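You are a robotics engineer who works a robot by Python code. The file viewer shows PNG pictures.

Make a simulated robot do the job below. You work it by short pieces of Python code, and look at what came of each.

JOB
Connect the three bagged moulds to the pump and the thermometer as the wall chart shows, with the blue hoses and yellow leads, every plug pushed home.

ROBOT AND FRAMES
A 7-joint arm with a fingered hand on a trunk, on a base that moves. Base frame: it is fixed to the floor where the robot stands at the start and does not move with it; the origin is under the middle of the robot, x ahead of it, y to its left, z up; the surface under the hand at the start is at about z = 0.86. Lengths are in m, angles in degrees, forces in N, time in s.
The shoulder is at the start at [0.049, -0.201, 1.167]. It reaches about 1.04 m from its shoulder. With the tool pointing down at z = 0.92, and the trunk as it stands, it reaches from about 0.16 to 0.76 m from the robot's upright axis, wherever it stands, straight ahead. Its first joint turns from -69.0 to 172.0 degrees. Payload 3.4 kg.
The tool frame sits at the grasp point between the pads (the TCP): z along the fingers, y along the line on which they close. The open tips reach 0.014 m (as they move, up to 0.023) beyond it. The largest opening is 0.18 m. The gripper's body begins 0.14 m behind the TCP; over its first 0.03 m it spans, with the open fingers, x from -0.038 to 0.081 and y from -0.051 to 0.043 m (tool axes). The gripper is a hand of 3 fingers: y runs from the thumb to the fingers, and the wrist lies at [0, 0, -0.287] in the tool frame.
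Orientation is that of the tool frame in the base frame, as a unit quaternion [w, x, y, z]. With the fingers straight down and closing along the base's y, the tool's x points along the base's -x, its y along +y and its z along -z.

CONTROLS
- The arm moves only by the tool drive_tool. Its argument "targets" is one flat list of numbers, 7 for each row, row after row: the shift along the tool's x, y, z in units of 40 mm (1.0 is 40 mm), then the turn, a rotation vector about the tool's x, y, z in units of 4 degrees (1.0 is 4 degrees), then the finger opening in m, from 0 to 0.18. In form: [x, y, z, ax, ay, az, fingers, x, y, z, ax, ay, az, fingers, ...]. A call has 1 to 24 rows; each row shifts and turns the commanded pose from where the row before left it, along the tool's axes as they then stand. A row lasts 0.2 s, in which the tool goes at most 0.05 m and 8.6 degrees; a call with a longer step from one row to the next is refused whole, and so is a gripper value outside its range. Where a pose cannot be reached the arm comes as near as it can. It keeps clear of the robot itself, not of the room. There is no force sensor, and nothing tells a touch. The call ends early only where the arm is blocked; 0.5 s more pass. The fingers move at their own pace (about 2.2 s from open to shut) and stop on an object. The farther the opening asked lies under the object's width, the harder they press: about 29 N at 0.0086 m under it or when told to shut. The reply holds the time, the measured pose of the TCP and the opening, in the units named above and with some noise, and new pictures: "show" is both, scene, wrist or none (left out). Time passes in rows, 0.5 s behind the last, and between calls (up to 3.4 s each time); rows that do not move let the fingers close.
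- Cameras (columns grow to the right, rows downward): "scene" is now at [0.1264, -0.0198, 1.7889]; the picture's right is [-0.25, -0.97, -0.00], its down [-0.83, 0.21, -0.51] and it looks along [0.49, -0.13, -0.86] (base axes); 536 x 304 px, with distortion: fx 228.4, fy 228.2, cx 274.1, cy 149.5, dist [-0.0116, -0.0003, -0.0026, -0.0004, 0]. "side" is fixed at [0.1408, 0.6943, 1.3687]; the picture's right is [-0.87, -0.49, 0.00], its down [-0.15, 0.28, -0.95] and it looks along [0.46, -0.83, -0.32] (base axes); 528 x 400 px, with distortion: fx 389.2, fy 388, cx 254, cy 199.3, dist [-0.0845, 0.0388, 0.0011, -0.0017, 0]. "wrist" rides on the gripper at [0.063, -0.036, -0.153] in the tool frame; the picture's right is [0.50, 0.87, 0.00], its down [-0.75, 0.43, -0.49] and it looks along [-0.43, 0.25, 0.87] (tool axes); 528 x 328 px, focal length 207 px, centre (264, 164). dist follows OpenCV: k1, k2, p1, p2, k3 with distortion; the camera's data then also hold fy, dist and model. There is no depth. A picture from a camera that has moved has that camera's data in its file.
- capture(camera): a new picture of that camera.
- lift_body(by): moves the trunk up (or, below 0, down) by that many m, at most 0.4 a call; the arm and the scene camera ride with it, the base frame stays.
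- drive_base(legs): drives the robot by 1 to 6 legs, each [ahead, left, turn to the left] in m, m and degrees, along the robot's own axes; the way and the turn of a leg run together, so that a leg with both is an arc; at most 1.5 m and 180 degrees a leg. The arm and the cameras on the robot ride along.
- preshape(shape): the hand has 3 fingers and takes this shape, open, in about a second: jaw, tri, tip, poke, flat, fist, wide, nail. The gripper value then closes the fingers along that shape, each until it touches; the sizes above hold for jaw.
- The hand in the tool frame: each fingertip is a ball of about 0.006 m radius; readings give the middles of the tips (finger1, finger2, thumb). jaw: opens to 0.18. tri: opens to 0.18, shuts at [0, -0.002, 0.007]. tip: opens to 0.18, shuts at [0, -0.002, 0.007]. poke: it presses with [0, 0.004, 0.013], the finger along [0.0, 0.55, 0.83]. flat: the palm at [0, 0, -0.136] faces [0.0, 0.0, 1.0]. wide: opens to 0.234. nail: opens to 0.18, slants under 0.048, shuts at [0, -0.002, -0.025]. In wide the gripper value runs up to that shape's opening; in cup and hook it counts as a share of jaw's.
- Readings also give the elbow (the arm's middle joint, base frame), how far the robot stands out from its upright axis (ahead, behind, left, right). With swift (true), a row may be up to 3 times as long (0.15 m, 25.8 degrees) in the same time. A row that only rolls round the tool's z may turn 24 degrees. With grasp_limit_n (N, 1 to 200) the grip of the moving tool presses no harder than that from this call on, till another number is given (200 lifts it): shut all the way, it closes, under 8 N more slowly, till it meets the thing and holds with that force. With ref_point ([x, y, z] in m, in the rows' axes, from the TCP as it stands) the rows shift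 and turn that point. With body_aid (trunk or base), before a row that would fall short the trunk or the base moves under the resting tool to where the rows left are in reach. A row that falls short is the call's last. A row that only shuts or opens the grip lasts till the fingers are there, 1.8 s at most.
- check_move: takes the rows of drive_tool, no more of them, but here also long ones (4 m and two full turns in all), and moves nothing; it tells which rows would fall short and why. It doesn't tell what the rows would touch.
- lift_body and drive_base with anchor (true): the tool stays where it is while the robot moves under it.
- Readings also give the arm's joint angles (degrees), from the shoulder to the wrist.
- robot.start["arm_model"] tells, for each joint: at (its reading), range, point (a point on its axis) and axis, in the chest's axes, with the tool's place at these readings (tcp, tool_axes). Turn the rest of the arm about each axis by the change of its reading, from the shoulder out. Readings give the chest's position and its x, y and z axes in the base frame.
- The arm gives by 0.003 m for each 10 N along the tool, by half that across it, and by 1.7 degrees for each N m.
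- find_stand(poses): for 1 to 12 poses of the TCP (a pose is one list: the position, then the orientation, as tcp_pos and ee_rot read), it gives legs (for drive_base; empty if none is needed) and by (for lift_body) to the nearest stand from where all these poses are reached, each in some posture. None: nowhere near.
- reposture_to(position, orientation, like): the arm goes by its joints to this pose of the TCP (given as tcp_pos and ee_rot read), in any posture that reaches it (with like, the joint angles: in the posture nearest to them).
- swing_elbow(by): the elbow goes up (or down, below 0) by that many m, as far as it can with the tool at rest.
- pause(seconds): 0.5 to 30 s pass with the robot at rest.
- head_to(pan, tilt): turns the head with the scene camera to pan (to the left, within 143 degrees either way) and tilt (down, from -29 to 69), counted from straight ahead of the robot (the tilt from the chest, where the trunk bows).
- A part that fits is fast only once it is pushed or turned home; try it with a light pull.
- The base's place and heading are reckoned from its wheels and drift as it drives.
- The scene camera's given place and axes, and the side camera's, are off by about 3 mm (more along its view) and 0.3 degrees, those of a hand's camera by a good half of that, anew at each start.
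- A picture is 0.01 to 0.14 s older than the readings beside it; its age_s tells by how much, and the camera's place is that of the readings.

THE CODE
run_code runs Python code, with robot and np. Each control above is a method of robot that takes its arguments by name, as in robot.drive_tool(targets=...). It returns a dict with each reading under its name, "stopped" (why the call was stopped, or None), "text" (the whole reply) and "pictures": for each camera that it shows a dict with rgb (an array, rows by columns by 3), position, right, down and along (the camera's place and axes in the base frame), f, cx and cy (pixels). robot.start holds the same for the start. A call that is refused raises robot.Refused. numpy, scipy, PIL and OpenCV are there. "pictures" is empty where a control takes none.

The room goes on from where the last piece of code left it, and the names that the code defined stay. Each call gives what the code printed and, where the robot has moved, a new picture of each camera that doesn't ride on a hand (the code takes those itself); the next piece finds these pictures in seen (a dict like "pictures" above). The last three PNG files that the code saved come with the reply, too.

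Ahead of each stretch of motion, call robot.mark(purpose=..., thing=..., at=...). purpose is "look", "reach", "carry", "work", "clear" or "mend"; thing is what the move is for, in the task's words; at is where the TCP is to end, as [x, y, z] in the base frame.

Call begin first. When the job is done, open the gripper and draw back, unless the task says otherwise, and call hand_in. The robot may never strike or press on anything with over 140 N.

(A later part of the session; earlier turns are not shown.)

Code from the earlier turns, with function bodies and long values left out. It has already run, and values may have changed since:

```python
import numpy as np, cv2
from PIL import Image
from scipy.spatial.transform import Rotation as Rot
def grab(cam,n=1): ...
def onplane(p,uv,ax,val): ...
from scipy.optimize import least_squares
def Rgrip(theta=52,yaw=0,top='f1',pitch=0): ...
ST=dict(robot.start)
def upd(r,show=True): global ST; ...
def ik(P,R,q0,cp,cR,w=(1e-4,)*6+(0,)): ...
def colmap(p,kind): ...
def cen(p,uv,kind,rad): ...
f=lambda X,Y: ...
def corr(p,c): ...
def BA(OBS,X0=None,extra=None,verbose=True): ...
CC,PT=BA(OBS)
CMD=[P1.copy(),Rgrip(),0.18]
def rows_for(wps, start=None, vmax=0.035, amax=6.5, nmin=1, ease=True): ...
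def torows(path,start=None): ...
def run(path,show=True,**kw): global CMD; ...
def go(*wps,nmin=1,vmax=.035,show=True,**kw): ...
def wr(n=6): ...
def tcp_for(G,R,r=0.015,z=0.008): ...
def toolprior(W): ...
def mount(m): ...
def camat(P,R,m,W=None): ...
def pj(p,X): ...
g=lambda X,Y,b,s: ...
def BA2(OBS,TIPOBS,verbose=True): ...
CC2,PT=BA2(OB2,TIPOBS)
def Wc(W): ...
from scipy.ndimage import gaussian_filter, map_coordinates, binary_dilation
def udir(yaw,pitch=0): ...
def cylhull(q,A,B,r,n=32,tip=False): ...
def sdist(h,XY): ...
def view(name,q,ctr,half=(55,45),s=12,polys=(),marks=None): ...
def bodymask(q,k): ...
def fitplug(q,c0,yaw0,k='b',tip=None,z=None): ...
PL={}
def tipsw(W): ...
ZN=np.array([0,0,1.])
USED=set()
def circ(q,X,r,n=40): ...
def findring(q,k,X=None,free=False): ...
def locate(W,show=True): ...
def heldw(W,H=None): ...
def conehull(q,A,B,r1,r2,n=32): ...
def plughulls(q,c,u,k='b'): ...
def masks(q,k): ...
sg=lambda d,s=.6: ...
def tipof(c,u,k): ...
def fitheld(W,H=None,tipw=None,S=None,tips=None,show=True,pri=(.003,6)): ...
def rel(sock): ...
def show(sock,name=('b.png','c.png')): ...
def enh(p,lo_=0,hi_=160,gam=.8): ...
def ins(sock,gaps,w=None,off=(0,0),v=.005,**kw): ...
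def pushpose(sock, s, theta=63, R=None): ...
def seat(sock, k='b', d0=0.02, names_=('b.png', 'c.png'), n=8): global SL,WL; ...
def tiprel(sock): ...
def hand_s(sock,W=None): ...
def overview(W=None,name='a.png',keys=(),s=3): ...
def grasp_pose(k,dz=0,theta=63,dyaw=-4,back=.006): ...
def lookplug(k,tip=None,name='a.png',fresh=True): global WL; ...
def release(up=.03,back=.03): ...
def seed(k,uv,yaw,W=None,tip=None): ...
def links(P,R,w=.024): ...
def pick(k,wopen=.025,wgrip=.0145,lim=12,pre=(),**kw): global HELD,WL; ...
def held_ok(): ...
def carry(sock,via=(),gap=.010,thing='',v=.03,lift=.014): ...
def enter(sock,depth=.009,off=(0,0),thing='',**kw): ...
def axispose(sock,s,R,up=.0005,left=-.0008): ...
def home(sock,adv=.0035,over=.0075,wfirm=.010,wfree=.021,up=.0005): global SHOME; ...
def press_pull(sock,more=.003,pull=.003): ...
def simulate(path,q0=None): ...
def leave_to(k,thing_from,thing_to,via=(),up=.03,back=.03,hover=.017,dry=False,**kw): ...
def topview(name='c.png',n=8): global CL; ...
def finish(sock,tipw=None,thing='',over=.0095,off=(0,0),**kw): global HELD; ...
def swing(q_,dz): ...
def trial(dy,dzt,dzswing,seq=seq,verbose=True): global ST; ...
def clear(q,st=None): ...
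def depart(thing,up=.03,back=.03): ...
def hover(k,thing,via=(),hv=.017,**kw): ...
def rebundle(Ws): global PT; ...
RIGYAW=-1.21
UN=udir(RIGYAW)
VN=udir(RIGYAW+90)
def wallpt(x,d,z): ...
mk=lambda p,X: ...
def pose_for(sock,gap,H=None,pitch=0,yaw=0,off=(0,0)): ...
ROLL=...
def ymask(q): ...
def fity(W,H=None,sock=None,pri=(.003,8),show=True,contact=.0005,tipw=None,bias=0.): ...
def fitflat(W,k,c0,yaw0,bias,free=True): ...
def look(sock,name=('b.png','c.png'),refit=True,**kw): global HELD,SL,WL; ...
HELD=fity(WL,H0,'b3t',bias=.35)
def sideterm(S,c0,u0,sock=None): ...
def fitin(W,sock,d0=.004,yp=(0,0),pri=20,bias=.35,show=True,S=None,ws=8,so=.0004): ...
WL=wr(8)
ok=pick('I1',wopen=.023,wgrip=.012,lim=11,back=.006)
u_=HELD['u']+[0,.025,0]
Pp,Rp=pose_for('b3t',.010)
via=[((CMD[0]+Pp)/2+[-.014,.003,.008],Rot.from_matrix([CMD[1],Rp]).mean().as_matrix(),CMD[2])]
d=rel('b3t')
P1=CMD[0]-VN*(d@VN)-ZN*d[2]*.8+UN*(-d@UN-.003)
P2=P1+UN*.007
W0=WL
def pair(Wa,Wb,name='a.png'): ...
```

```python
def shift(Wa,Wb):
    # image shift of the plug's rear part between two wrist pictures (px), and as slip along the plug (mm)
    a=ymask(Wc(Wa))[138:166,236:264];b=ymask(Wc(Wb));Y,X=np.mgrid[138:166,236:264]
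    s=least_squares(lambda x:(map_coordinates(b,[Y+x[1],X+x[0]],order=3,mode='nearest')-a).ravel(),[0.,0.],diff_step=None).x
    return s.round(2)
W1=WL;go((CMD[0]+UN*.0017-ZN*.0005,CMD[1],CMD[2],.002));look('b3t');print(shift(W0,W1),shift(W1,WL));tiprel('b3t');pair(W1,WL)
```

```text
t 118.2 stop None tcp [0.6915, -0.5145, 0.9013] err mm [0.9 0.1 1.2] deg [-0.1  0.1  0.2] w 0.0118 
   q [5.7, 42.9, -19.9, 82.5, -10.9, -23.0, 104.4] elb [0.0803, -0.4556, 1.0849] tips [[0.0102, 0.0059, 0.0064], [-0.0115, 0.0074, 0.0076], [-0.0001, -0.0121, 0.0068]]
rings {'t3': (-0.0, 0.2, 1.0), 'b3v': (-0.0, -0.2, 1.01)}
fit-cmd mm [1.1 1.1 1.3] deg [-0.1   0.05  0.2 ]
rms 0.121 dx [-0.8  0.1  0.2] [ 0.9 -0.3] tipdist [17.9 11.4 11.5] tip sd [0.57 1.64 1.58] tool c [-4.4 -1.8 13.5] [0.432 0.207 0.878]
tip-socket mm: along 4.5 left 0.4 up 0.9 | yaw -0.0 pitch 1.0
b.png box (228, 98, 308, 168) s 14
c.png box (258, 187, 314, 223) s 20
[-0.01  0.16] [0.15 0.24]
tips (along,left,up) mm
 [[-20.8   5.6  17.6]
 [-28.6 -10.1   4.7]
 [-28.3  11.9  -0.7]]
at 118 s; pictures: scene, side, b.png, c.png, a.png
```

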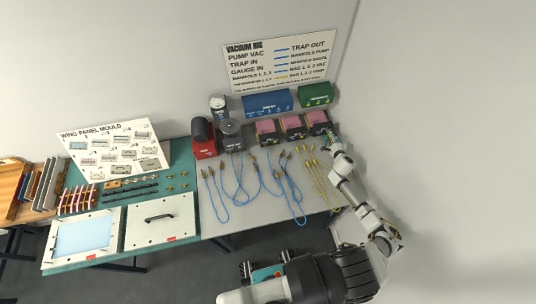

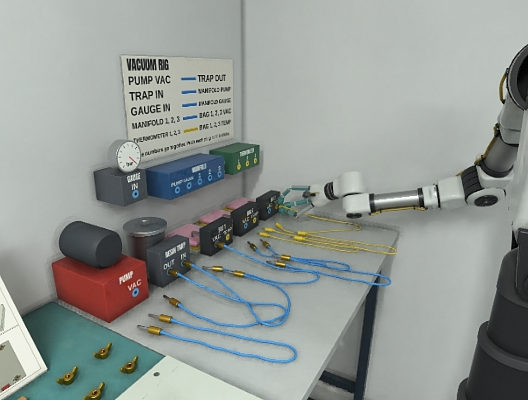

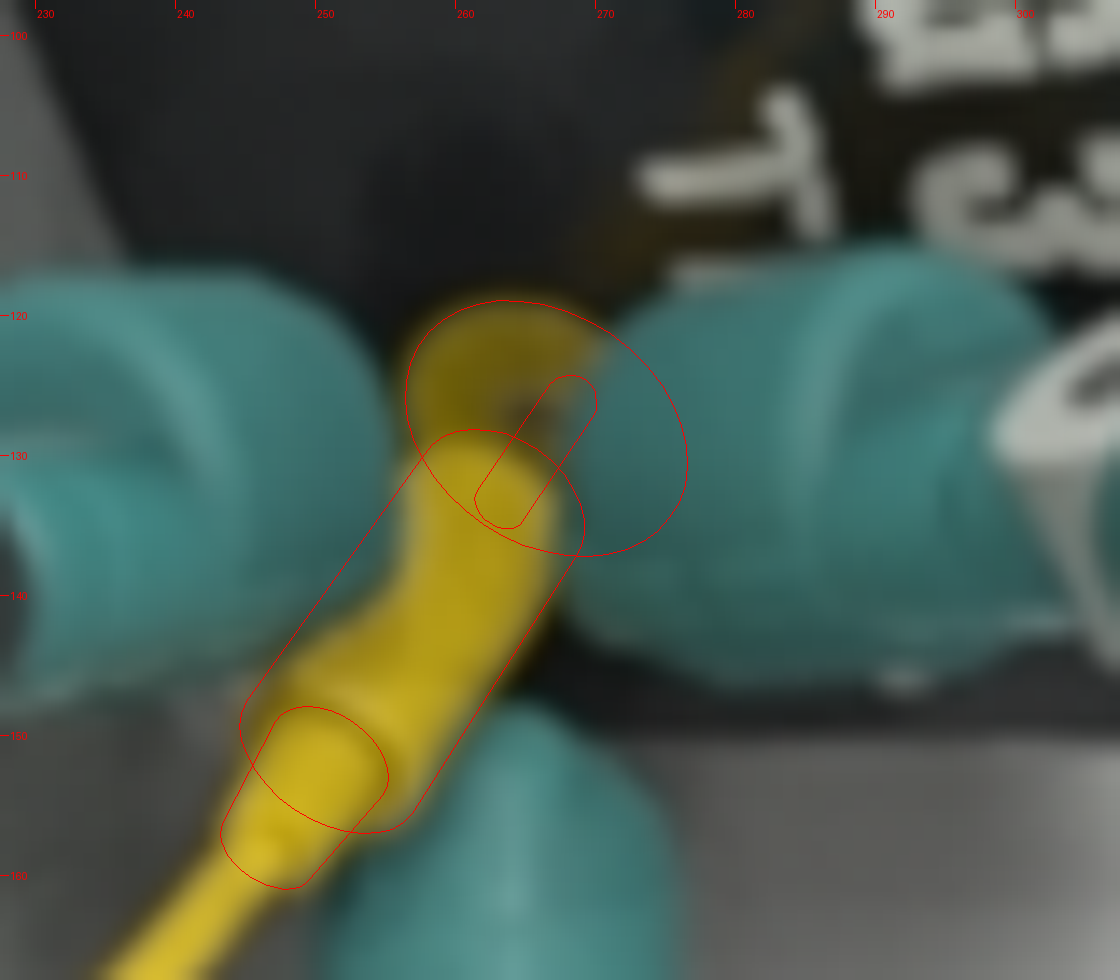

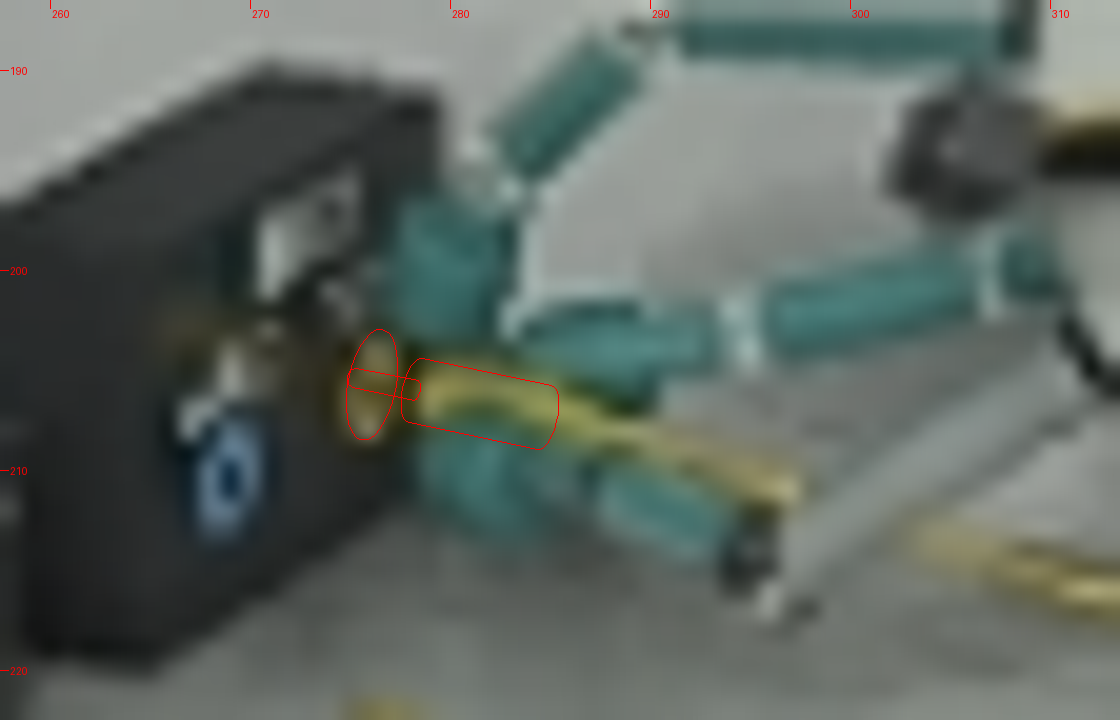

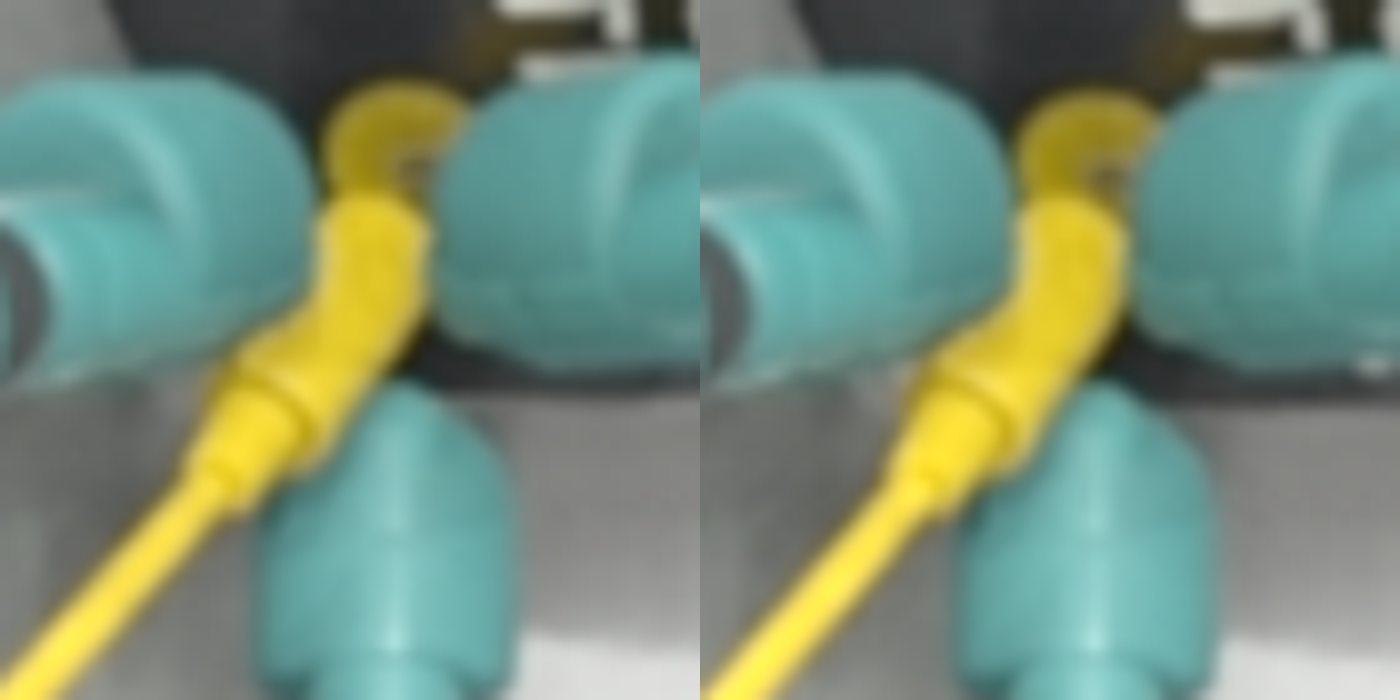

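```python
def Rsock(th): return Rot.from_rotvec(-UN*np.radians(ROLL)).as_matrix()@Rgrip(th,RIGYAW-1)
R2=Rsock(67);P2=axispose('b3t',-.0275-.0012,R2,up=-.003,left=-.0011)
path=[(CMD[0],CMD[1],.021)]+rows_for([(P2,R2,.021,.004)])
print(clear(simulate(path)[-1]),len(path))
run(path)
WL=wr(8);locate(WL);SL=corr(grab('side',12),CC['side'])
x,c,u=fitin(WL,'b3t',.0045,(0,5),S=SL,so=.0006);tiprel('b3t')
t=tipsw(WL)-c;print('tip dist',(np.linalg.norm(t-np.outer(t@u,u),axis=1)*1e3).round(1),'along',(t@u*1e3).round(1),'centre rel',((c-PT['b3t'])*1e3).round(1))
```

```text
{'low': 0.029, 'ymin': -0.54, 'elbow': array([ 0.07, -0.44,  1.06]), 'q': array([  4.,  38., -14.,  77., -17., -13., 104.])} 5
t 120.3 stop None tcp [0.6896, -0.5169, 0.8924] err mm [1.2 0.9 1.6] deg [-0.1  0.2 -0. ] w 0.0193 
   q [3.7, 38.4, -14.1, 77.6, -16.2, -13.2, 102.9] elb [0.0693, -0.4322, 1.0657] tips [[0.014, 0.0091, 0.0074], [-0.015, 0.0084, 0.008], [0.0001, -0.0177, 0.0082]]
rings {'t3': (-0.0, 0.2, 1.0), 'b3v': (-0.0, -0.3, 1.01)}
fit-cmd mm [1.7 1.1 1.3] deg [-0.04  0.19  0.04]
depth 55.0 yaw -11.3 pitch 61.0 off [ 0.1 -0.1] sd [1.2 9.4 4.3] rms 0.052
b.png box (262, 83, 342, 153) s 14
c.png box (262, 189, 318, 225) s 20
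tips (along,left,up) mm
 [[-20.1   3.   13.2]
 [-29.8 -16.4  -6.1]
 [-29.1  12.7 -13.9]]
tip dist [24.2 29.6 21.4] along [-26.6 -46.2 -55.5] centre rel [13.4 -2.9 24.7]
at 120 s; pictures: scene, side, b.png, c.png
```

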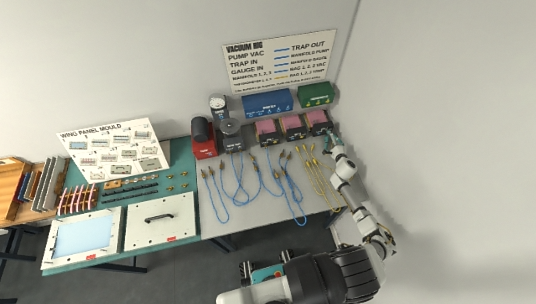

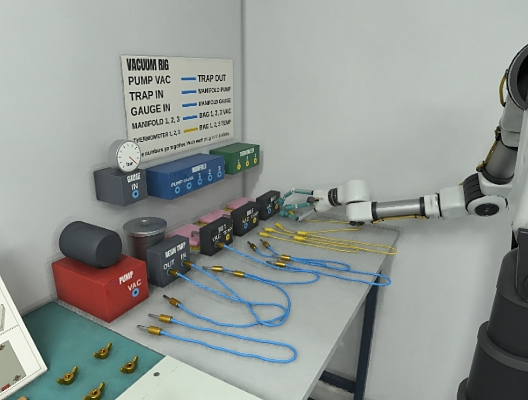

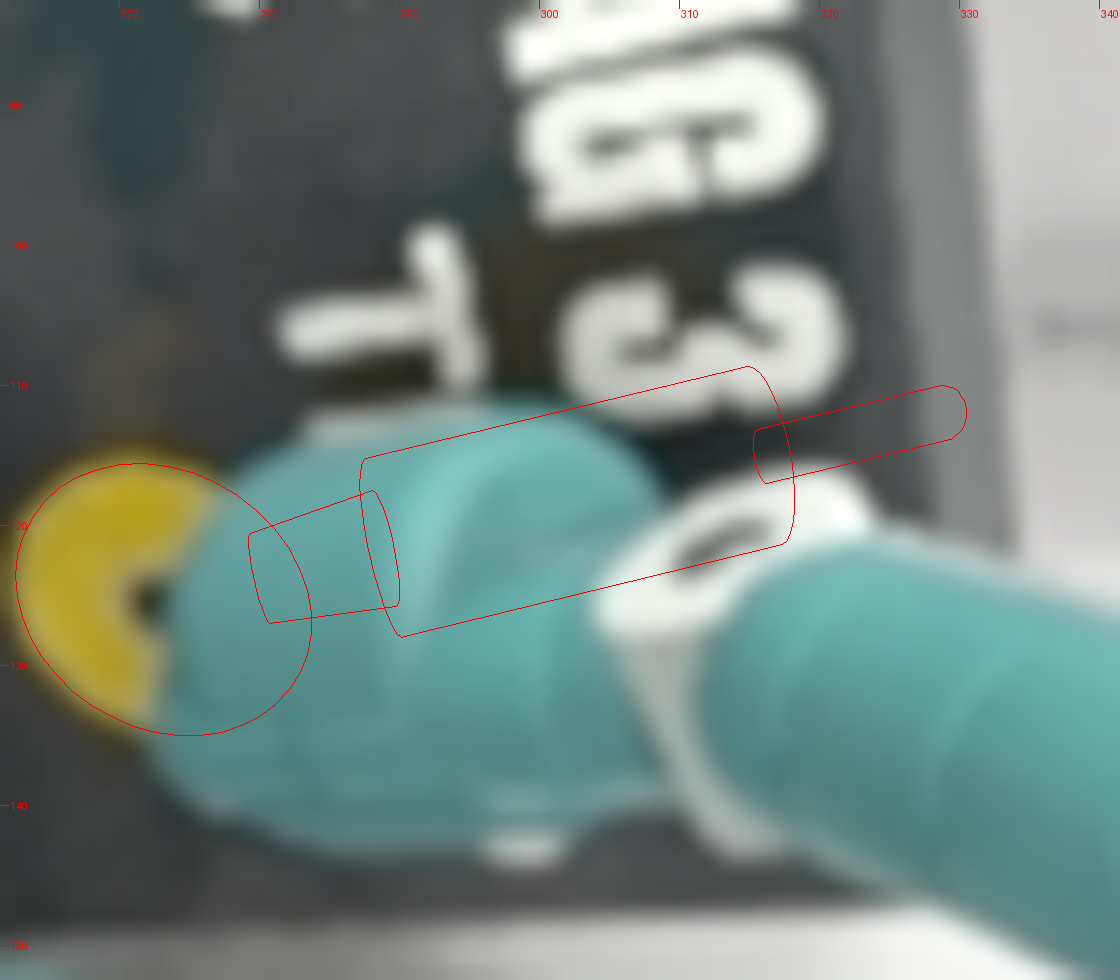

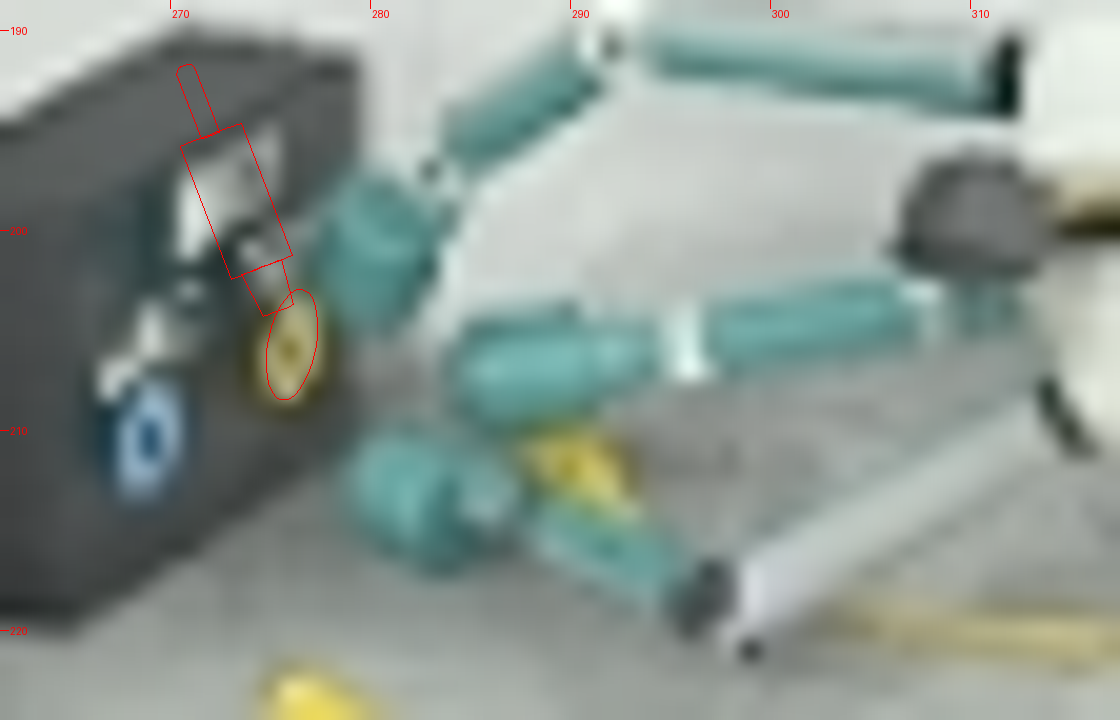

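```python
USED.discard('b3t');overview(name='a.png');view('b.png',enh(Wc(WL),0,200),(245,185),(70,60),8);topview('c.png')
print({k:v for k,v in robot.start.items() if k not in('pictures','arm_model','text')})
print(robot.start['text'][:3000])
```

```text
a.png box (0, 0, 528, 328) s 3
b.png box (175, 125, 315, 245) s 8
{'stopped': None, 'clock': 0.0, 'tcp_pos': [0.5179, 0.0806, 1.3255], 'ee_rot': [-0.001, 0.0, 1.0, 0.0], 'width': 0.1798, 'shape': 'jaw', 'fingertips': [[0.0829, 0.048, 0.0068], [-0.0827, 0.0479, 0.0076], [0.0, -0.096, 0.0068]], 'joint angles': [141.4, 0.9, -85.9, 58.8, 129.8, -115.1, -21.2], 'elbow': [0.3146, -0.1737, 1.4438], 'trunk travel left (down, up)': [-0.275, 0.267], 'robot x, y, heading': [0.0035, -0.001, -0.1], 'stands out': [0.61, 0.256, 0.238, 0.264], 'chest position': [0.0335, -0.0033, 1.1681], 'chest axes': [[0.9951, 0.0002, -0.0991], [0.0, 1.0, 0.0016], [0.0991, -0.0016, 0.9951]], 'head pan, tilt': [-14.4, 59.1]}
clock: 0.0
tcp_pos: [0.5179, 0.0806, 1.3255]
ee_rot: [-0.001, 0.0, 1.0, 0.0]
width: 0.1798
shape: jaw
fingertips: [[0.0829, 0.048, 0.0068], [-0.0827, 0.0479, 0.0076], [0.0, -0.096, 0.0068]]
joint angles: [141.4, 0.9, -85.9, 58.8, 129.8, -115.1, -21.2]
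elbow: [0.3146, -0.1737, 1.4438]
trunk travel left (down, up): [-0.275, 0.267]
robot x, y, heading: [0.0035, -0.001, -0.1]
stands out: [0.61, 0.256, 0.238, 0.264]
chest position: [0.0335, -0.0033, 1.1681]
chest axes: [[0.9951, 0.0002, -0.0991], [0.0, 1.0, 0.0016], [0.0991, -0.0016, 0.9951]]
head pan, tilt: [-14.4, 59.1]
at 120 s; pictures: a.png, b.png, c.png
```

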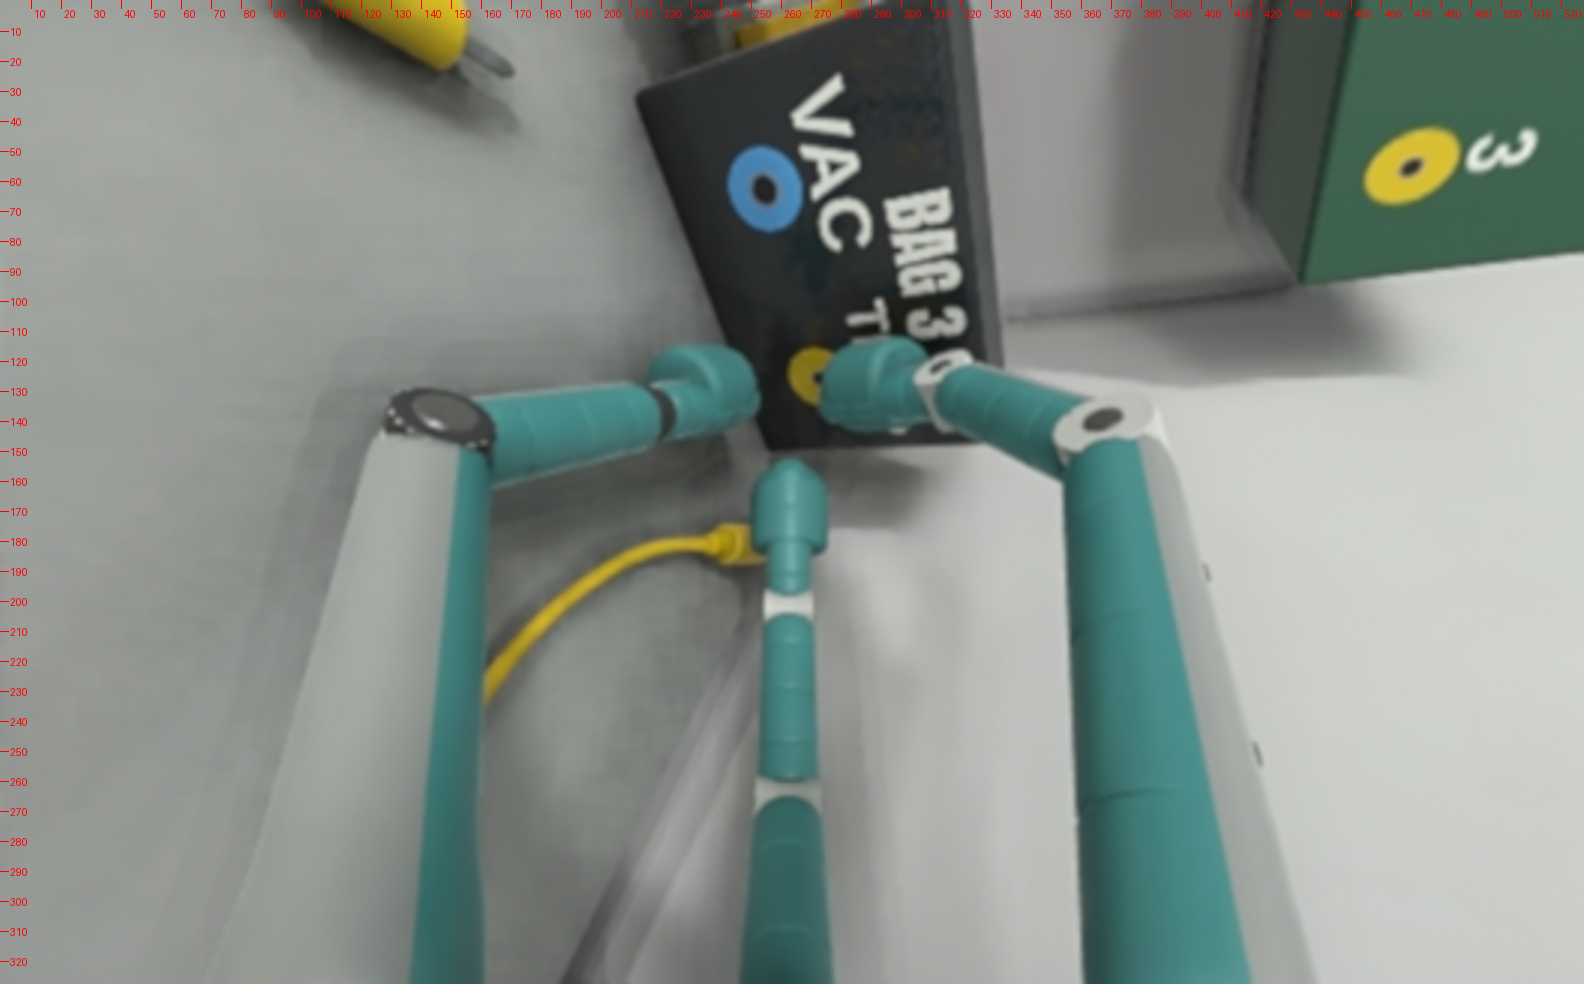

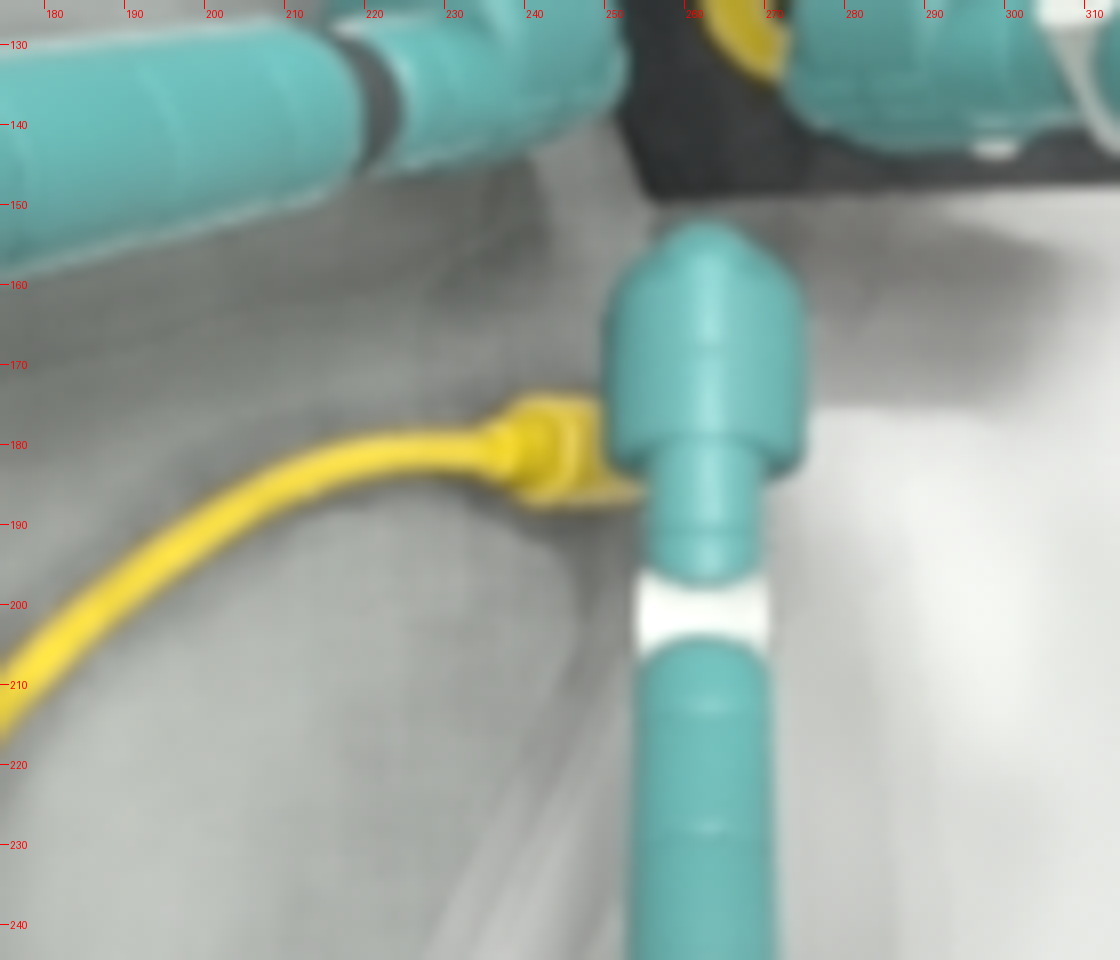

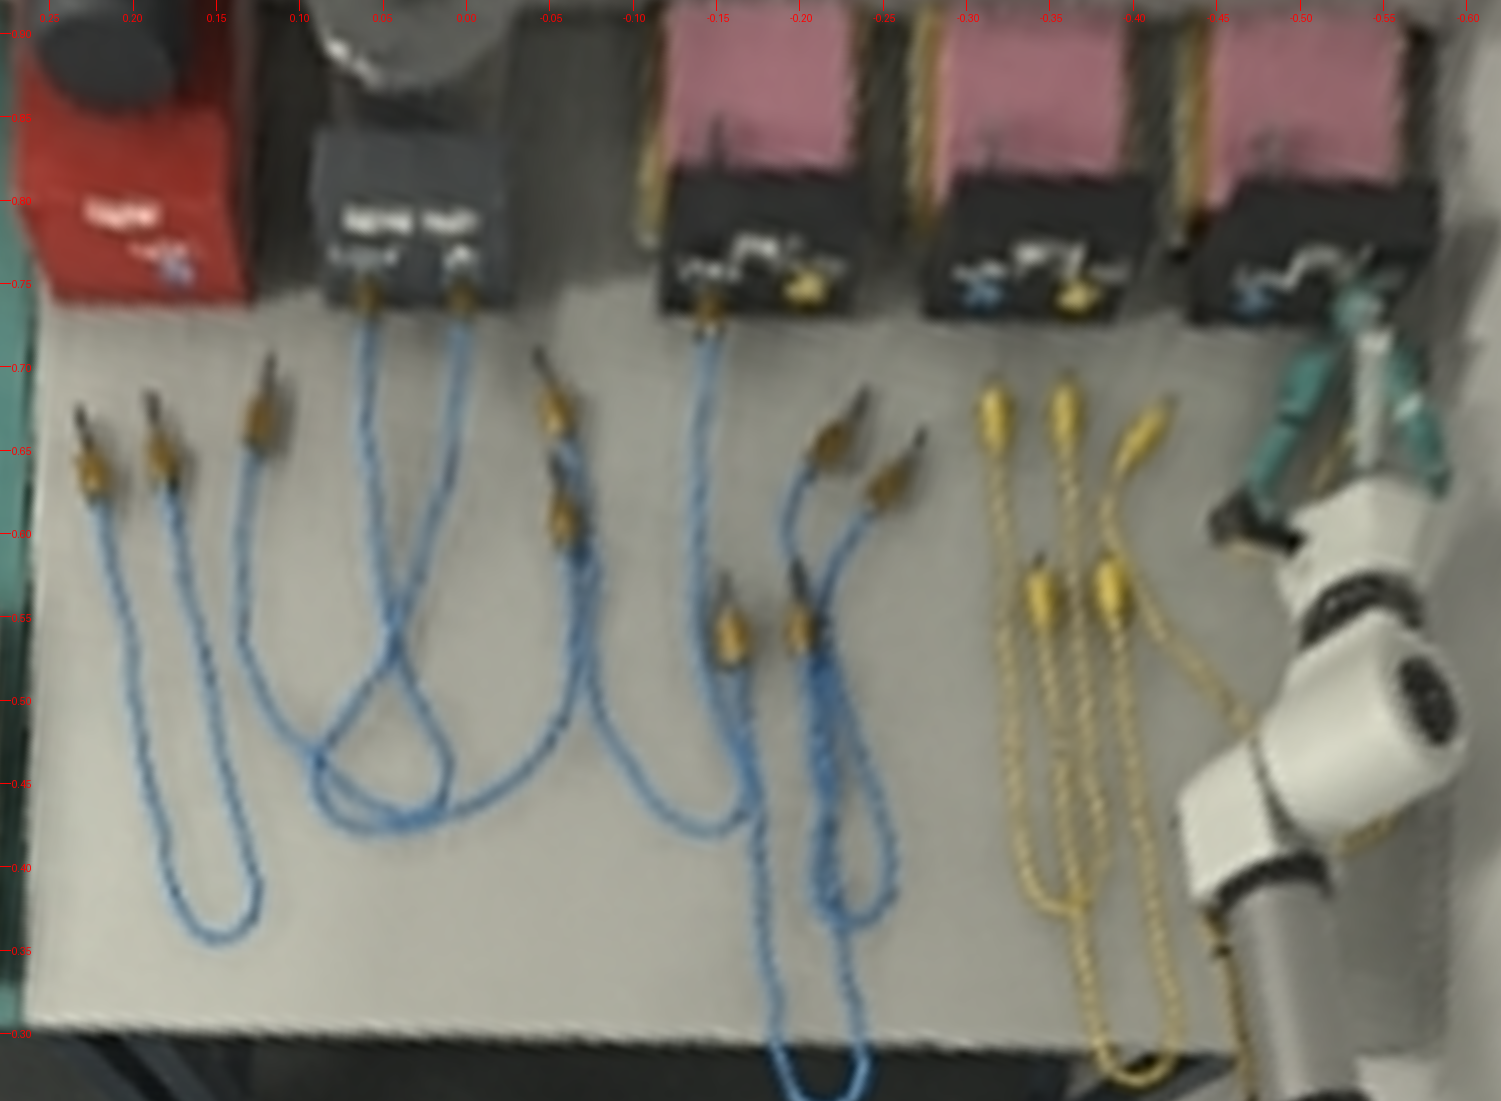

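```python
q=Wc(WL);pr=onplane(q,(242.3,180.6),2,.866);pb=onplane(q,(235.5,180.9),2,.866);d=pr-pb;yw=np.degrees(np.arctan2(d[1],d[0]));print(pr,pb,yw)
x,e=fitflat(WL,'I1',pr+udir(yw)*.013,yw,.35);print(x,e)
PL['I1']=(pr+udir(yw)*.013,yw)
def gp(k,dz=0,theta=63,dyaw=-3,back=.006,rho=6,r=.011,z0=.8655):
    # pose that puts the thumb ball (closed to radius r) at height z0, hand rolled by rho so that finger2 is preloaded on the table
    c,yaw=PL[k];u=udir(yaw);R=Rot.from_rotvec(udir(yaw+dyaw)*np.radians(rho)).as_matrix()@Rgrip(theta,yaw+dyaw);G=c-back*u
    th=np.array([0,-r,.0065]);f2=np.array([-.866*r,.5*r,.0065])+np.array([.5,.866,0])*2*r*.866*np.sin(np.radians(rho))/.77
    P=np.array([G[0],G[1],0])-R@(th+f2)/2;P[2]=z0-(R@th)[2]+dz;return P-[.0010,.0014,.0004],R
Pg,Rg=gp('I1',dz=.018);path=rows_for([(CMD[0]+[-.008,.002,.004],CMD[1],.023,.012),(Pg+[0,0,.003],Rg,.023),(Pg,Rg,.023,.015)])
cs=[clear(x) for x in simulate(path)];print(cs[-1],min(c['ymin'] for c in cs),Pg,gp('I1')[0],grasp_pose('I1')[0])
```

```text
[ 0.6796 -0.5475  0.866 ] [ 0.6715 -0.5397  0.866 ] -43.856002898580925
[  0.6853  -0.554  -47.6086 -11.2093] 0.12605982087749137
{'low': 0.053, 'ymin': -0.437, 'elbow': array([ 0.15, -0.26,  1.01]), 'q': array([ 16.,   7.,   9.,  72., -44., -41., 123.])} -0.539 [ 0.681  -0.5511  0.8899] [ 0.681  -0.5511  0.8719] [ 0.6826 -0.5507  0.8742]
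at 120 s; pictures: none, as the robot has not moved
```

```python
robot.mark(purpose='mend',thing='yellow lead, plug for BAG 3 TEMP',at=gp('I1')[0].tolist())
run(path);lookplug('I1');x,e=fitflat(WL,'I1',*PL['I1'],.35);print(x,e,'fit-cmd',(WL['fit'][0]-CMD[0])*1e3,tipsw(WL));overview(name='b.png',keys=['I1','I0'])
```

```text
t 122.8 stop None tcp [0.683, -0.5504, 0.8902] err mm [2.  0.7 0.3] deg [-0.2  0.2  0.2] w 0.0202 
   q [15.6, 8.2, 8.2, 72.4, -43.0, -41.1, 123.4] elb [0.1541, -0.2596, 1.0112] tips [[0.015, 0.0089, 0.0066], [-0.015, 0.0084, 0.008], [0.0001, -0.0177, 0.0082]]
I1 (array([ 0.6854, -0.5552,  0.866 ]), np.float64(-47.454884714458686)) moved mm [-3.5  1.3  0. ]
a.png box (196, 102, 306, 186) s 11
[  0.6858  -0.5553 -45.9926   0.9796] 0.0919909227130555 fit-cmd [1.1526 0.9531 0.3975] [[ 0.6906 -0.5611  0.9028]
 [ 0.6745 -0.5617  0.8774]
 [ 0.6964 -0.5412  0.8804]]
b.png box (0, 0, 528, 328) s 3
at 123 s; pictures: scene, side, a.png, b.png
```

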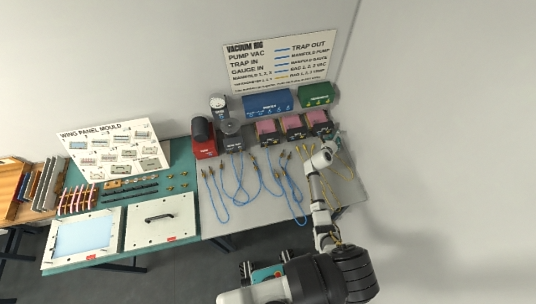

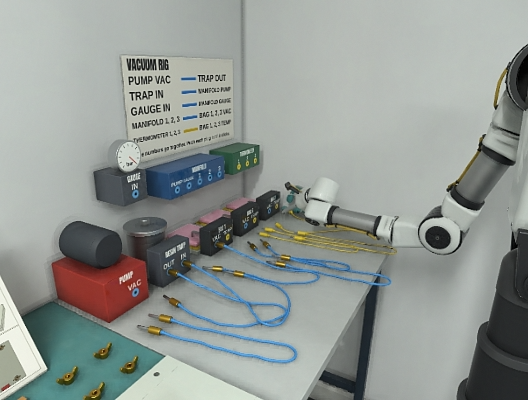

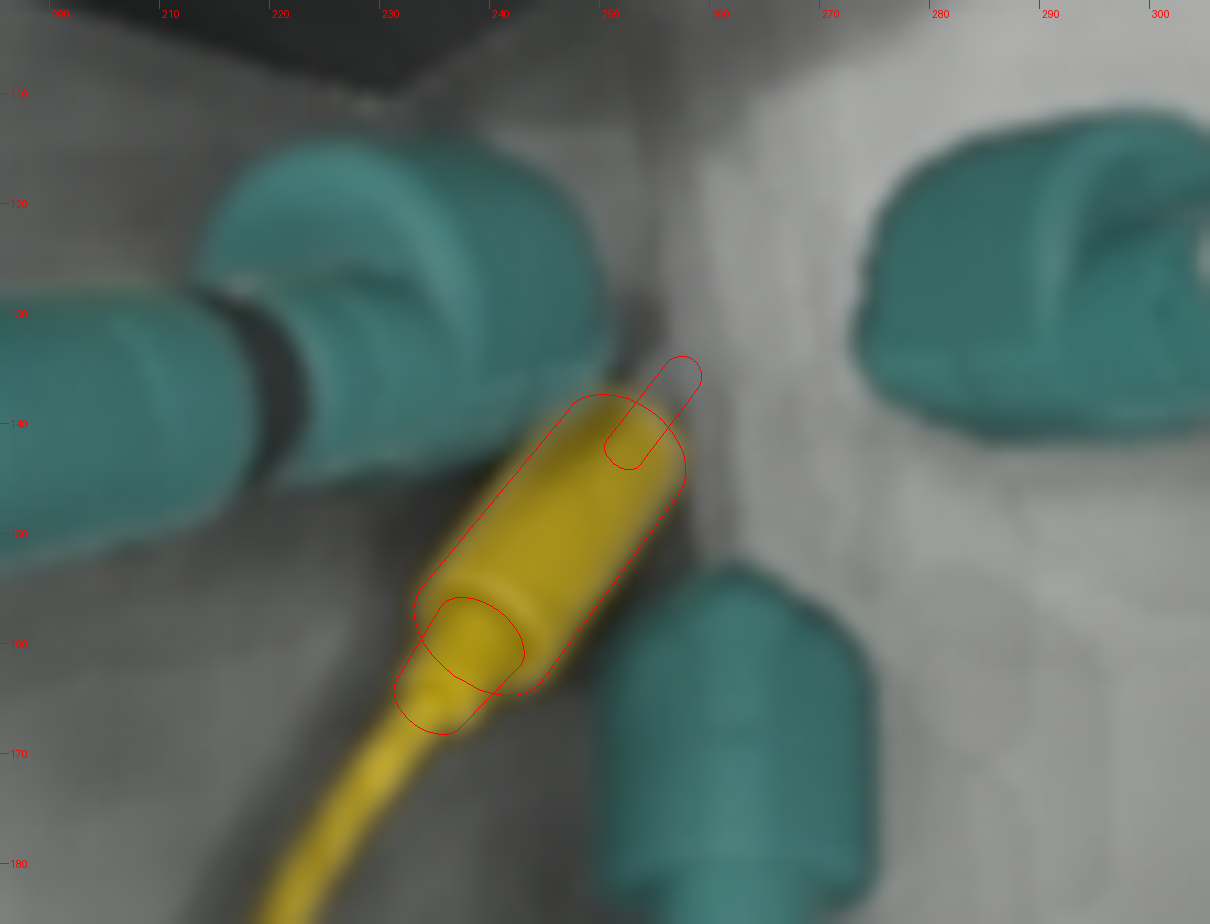

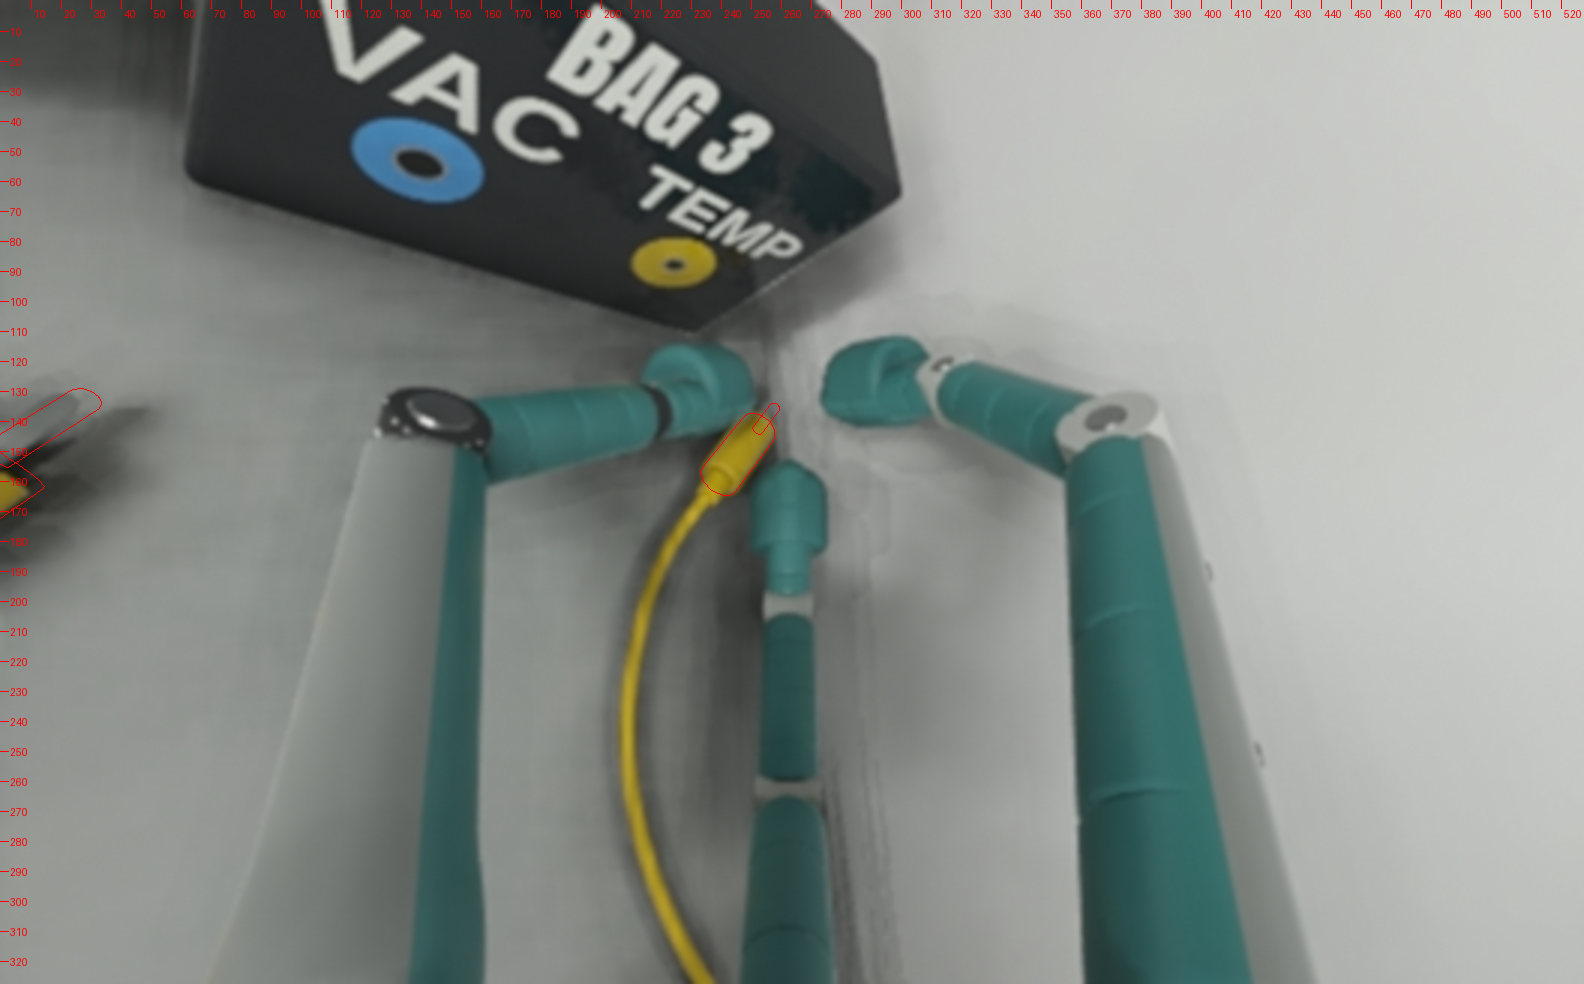

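```python
PL['I1']=(np.array([.6857,-.5553,.866]),-46.3)
Pg,Rg=gp('I1',dz=.0017)
r=run(rows_for([(Pg,Rg,.020,.006)]),grasp_limit_n=14)
WL=wr(6);q=locate(WL);print(tipsw(WL).round(4));c,yaw=PL['I1'];u=udir(yaw);t=tipsw(WL)-c;print('along',(t@u*1e3).round(1),'left',(t@np.cross(ZN,u)*1e3).round(1))
view('a.png',enh(q,0,200),(265,135),(40,35),12,polys=plughulls(q,c,u,'y'))
```

```text
t 124.2 stop None tcp [0.6796, -0.5498, 0.8776] err mm [ 1.6 -0.3  4. ] deg [-0.2 -0.1  0. ] w 0.019 
   q [16.6, 6.7, 9.2, 68.7, -49.1, -40.5, 129.1] elb [0.1576, -0.2526, 1.0134] tips [[0.0135, 0.0082, 0.006], [-0.0094, 0.0104, 0.0066], [0.0001, -0.0177, 0.0082]]
rings {'b3v': (-0.1, 0.0, 0.99), 'b3t': (0.1, -0.0, 1.01)}
fit-cmd mm [1.7 0.7 3.8] deg [-0.23 -0.09  0.09]
[[ 0.6867 -0.5593  0.8887]
 [ 0.6728 -0.5608  0.8704]
 [ 0.6944 -0.5406  0.8675]]
along [ 3.6 -4.9 -4.6] left [ -2.  -13.1  16.4]
a.png box (225, 100, 305, 170) s 12
at 124 s; pictures: scene, side, a.png
```

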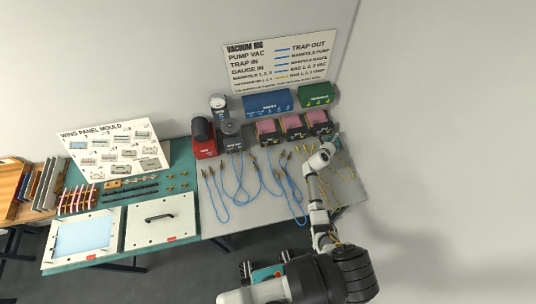

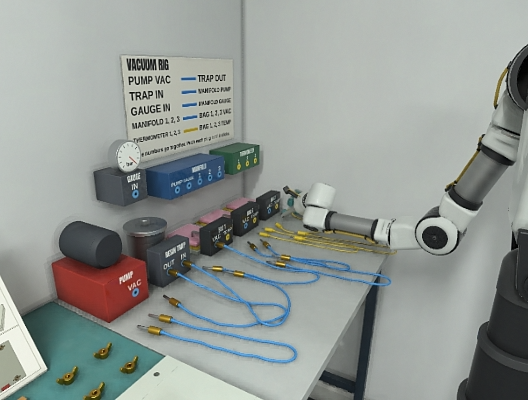

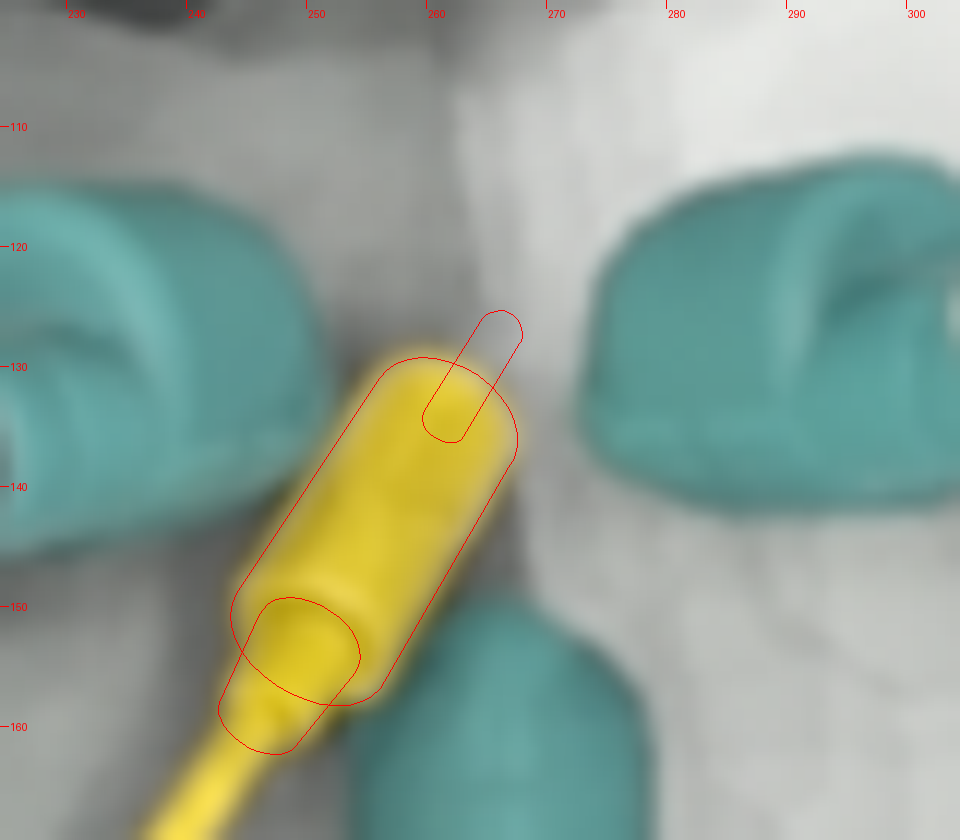

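```python
Pg,Rg=gp('I1',dz=.0015,theta=57,rho=3)
print(clear(simulate(rows_for([(Pg,Rg,.020)]))[-1]))
r=run(rows_for([((Pg+CMD[0])/2+[0,0,.003],Rot.from_matrix([Rg,CMD[1]]).mean().as_matrix(),.020,.004),(Pg,Rg,.020,.004)]))
def tipq(k):
    global WL
    WL=wr(6);q=locate(WL);c,yaw=PL[k];u=udir(yaw);t=tipsw(WL)-c;print('along',(t@u*1e3).round(1),'left',(t@np.cross(ZN,u)*1e3).round(1),'z',(tipsw(WL)[:,2]*1e3).round(1))
    view('a.png',enh(q,0,200),(265,135),(40,35),12,polys=plughulls(q,c,u,'y' if k[0] in 'GHI' else 'b'))
tipq('I1')
```

```text
{'low': 0.068, 'ymin': -0.436, 'elbow': array([ 0.17, -0.26,  1.02]), 'q': array([ 19.,   7.,   9.,  71., -39., -48., 117.])}
t 125.6 stop None tcp [0.6819, -0.5492, 0.8788] err mm [3.2 1.1 4.6] deg [-0.1 -0.   0.2] w 0.02 
   q [19.1, 7.2, 8.7, 70.8, -38.8, -47.9, 117.0] elb [0.1741, -0.255, 1.0175] tips [[0.0135, 0.0082, 0.006], [-0.0123, 0.0075, 0.0051], [0.0001, -0.0177, 0.0082]]
rings {'b3v': (-0.0, 0.0, 1.01), 'b3t': (0.0, 0.0, 1.01)}
fit-cmd mm [1.9 0.8 4.9] deg [-0.19 -0.11  0.21]
along [ 5.8 -7.8 -4.8] left [ -1.2 -11.9  16.1] z [889.1 869.9 868.1]
a.png box (225, 100, 305, 170) s 12
at 126 s; pictures: scene, side, a.png
```

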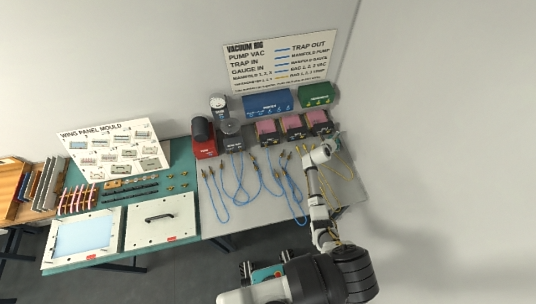

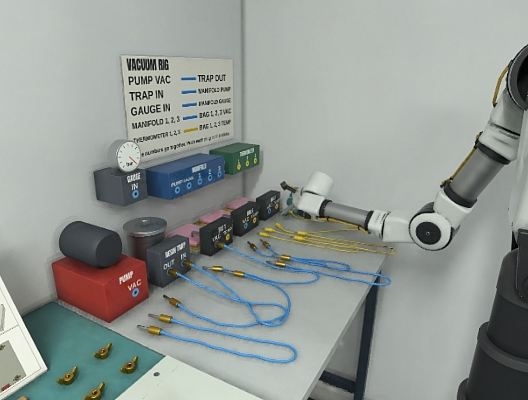

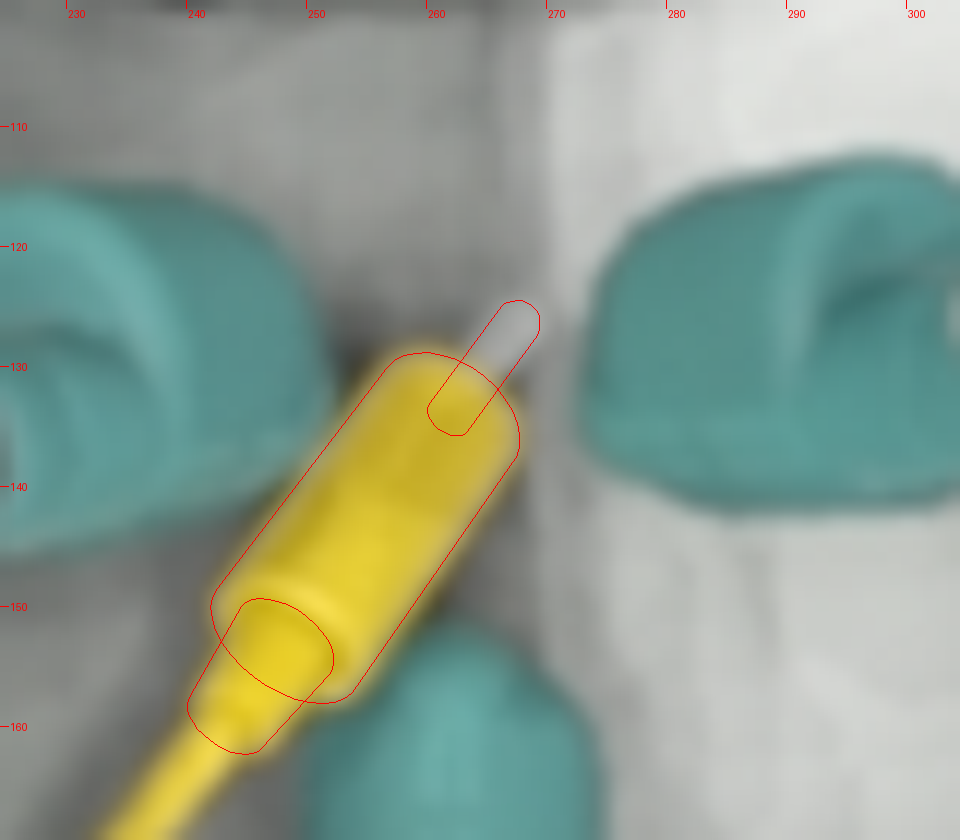

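```python
overview(name='a.png');SL=corr(grab('side',10),CC['side']);view('b.png',enh(SL,0,220),(300,205),(40,26),16)
q=Wc(WL);view('c.png',enh(q,0,200),(262,185),(60,60),9)
P,R=WL['fit']
for uv in ((262,20),(262,100),(266,130),(270,160),(275,200),(285,250)): print(uv,onplane(q,uv,2,.86).round(4))
```

```text
a.png box (0, 0, 528, 328) s 3
b.png box (260, 179, 340, 231) s 16
c.png box (202, 125, 322, 245) s 9
(262, 20) [ 0.8248 -0.5891  0.86  ]
(262, 100) [ 0.7321 -0.576   0.86  ]
(266, 130) [ 0.7016 -0.5773  0.86  ]
(270, 160) [ 0.6718 -0.5785  0.86  ]
(275, 200) [ 0.6329 -0.5796  0.86  ]
(285, 250) [ 0.5842 -0.5863  0.86  ]
at 126 s; pictures: a.png, b.png, c.png
```

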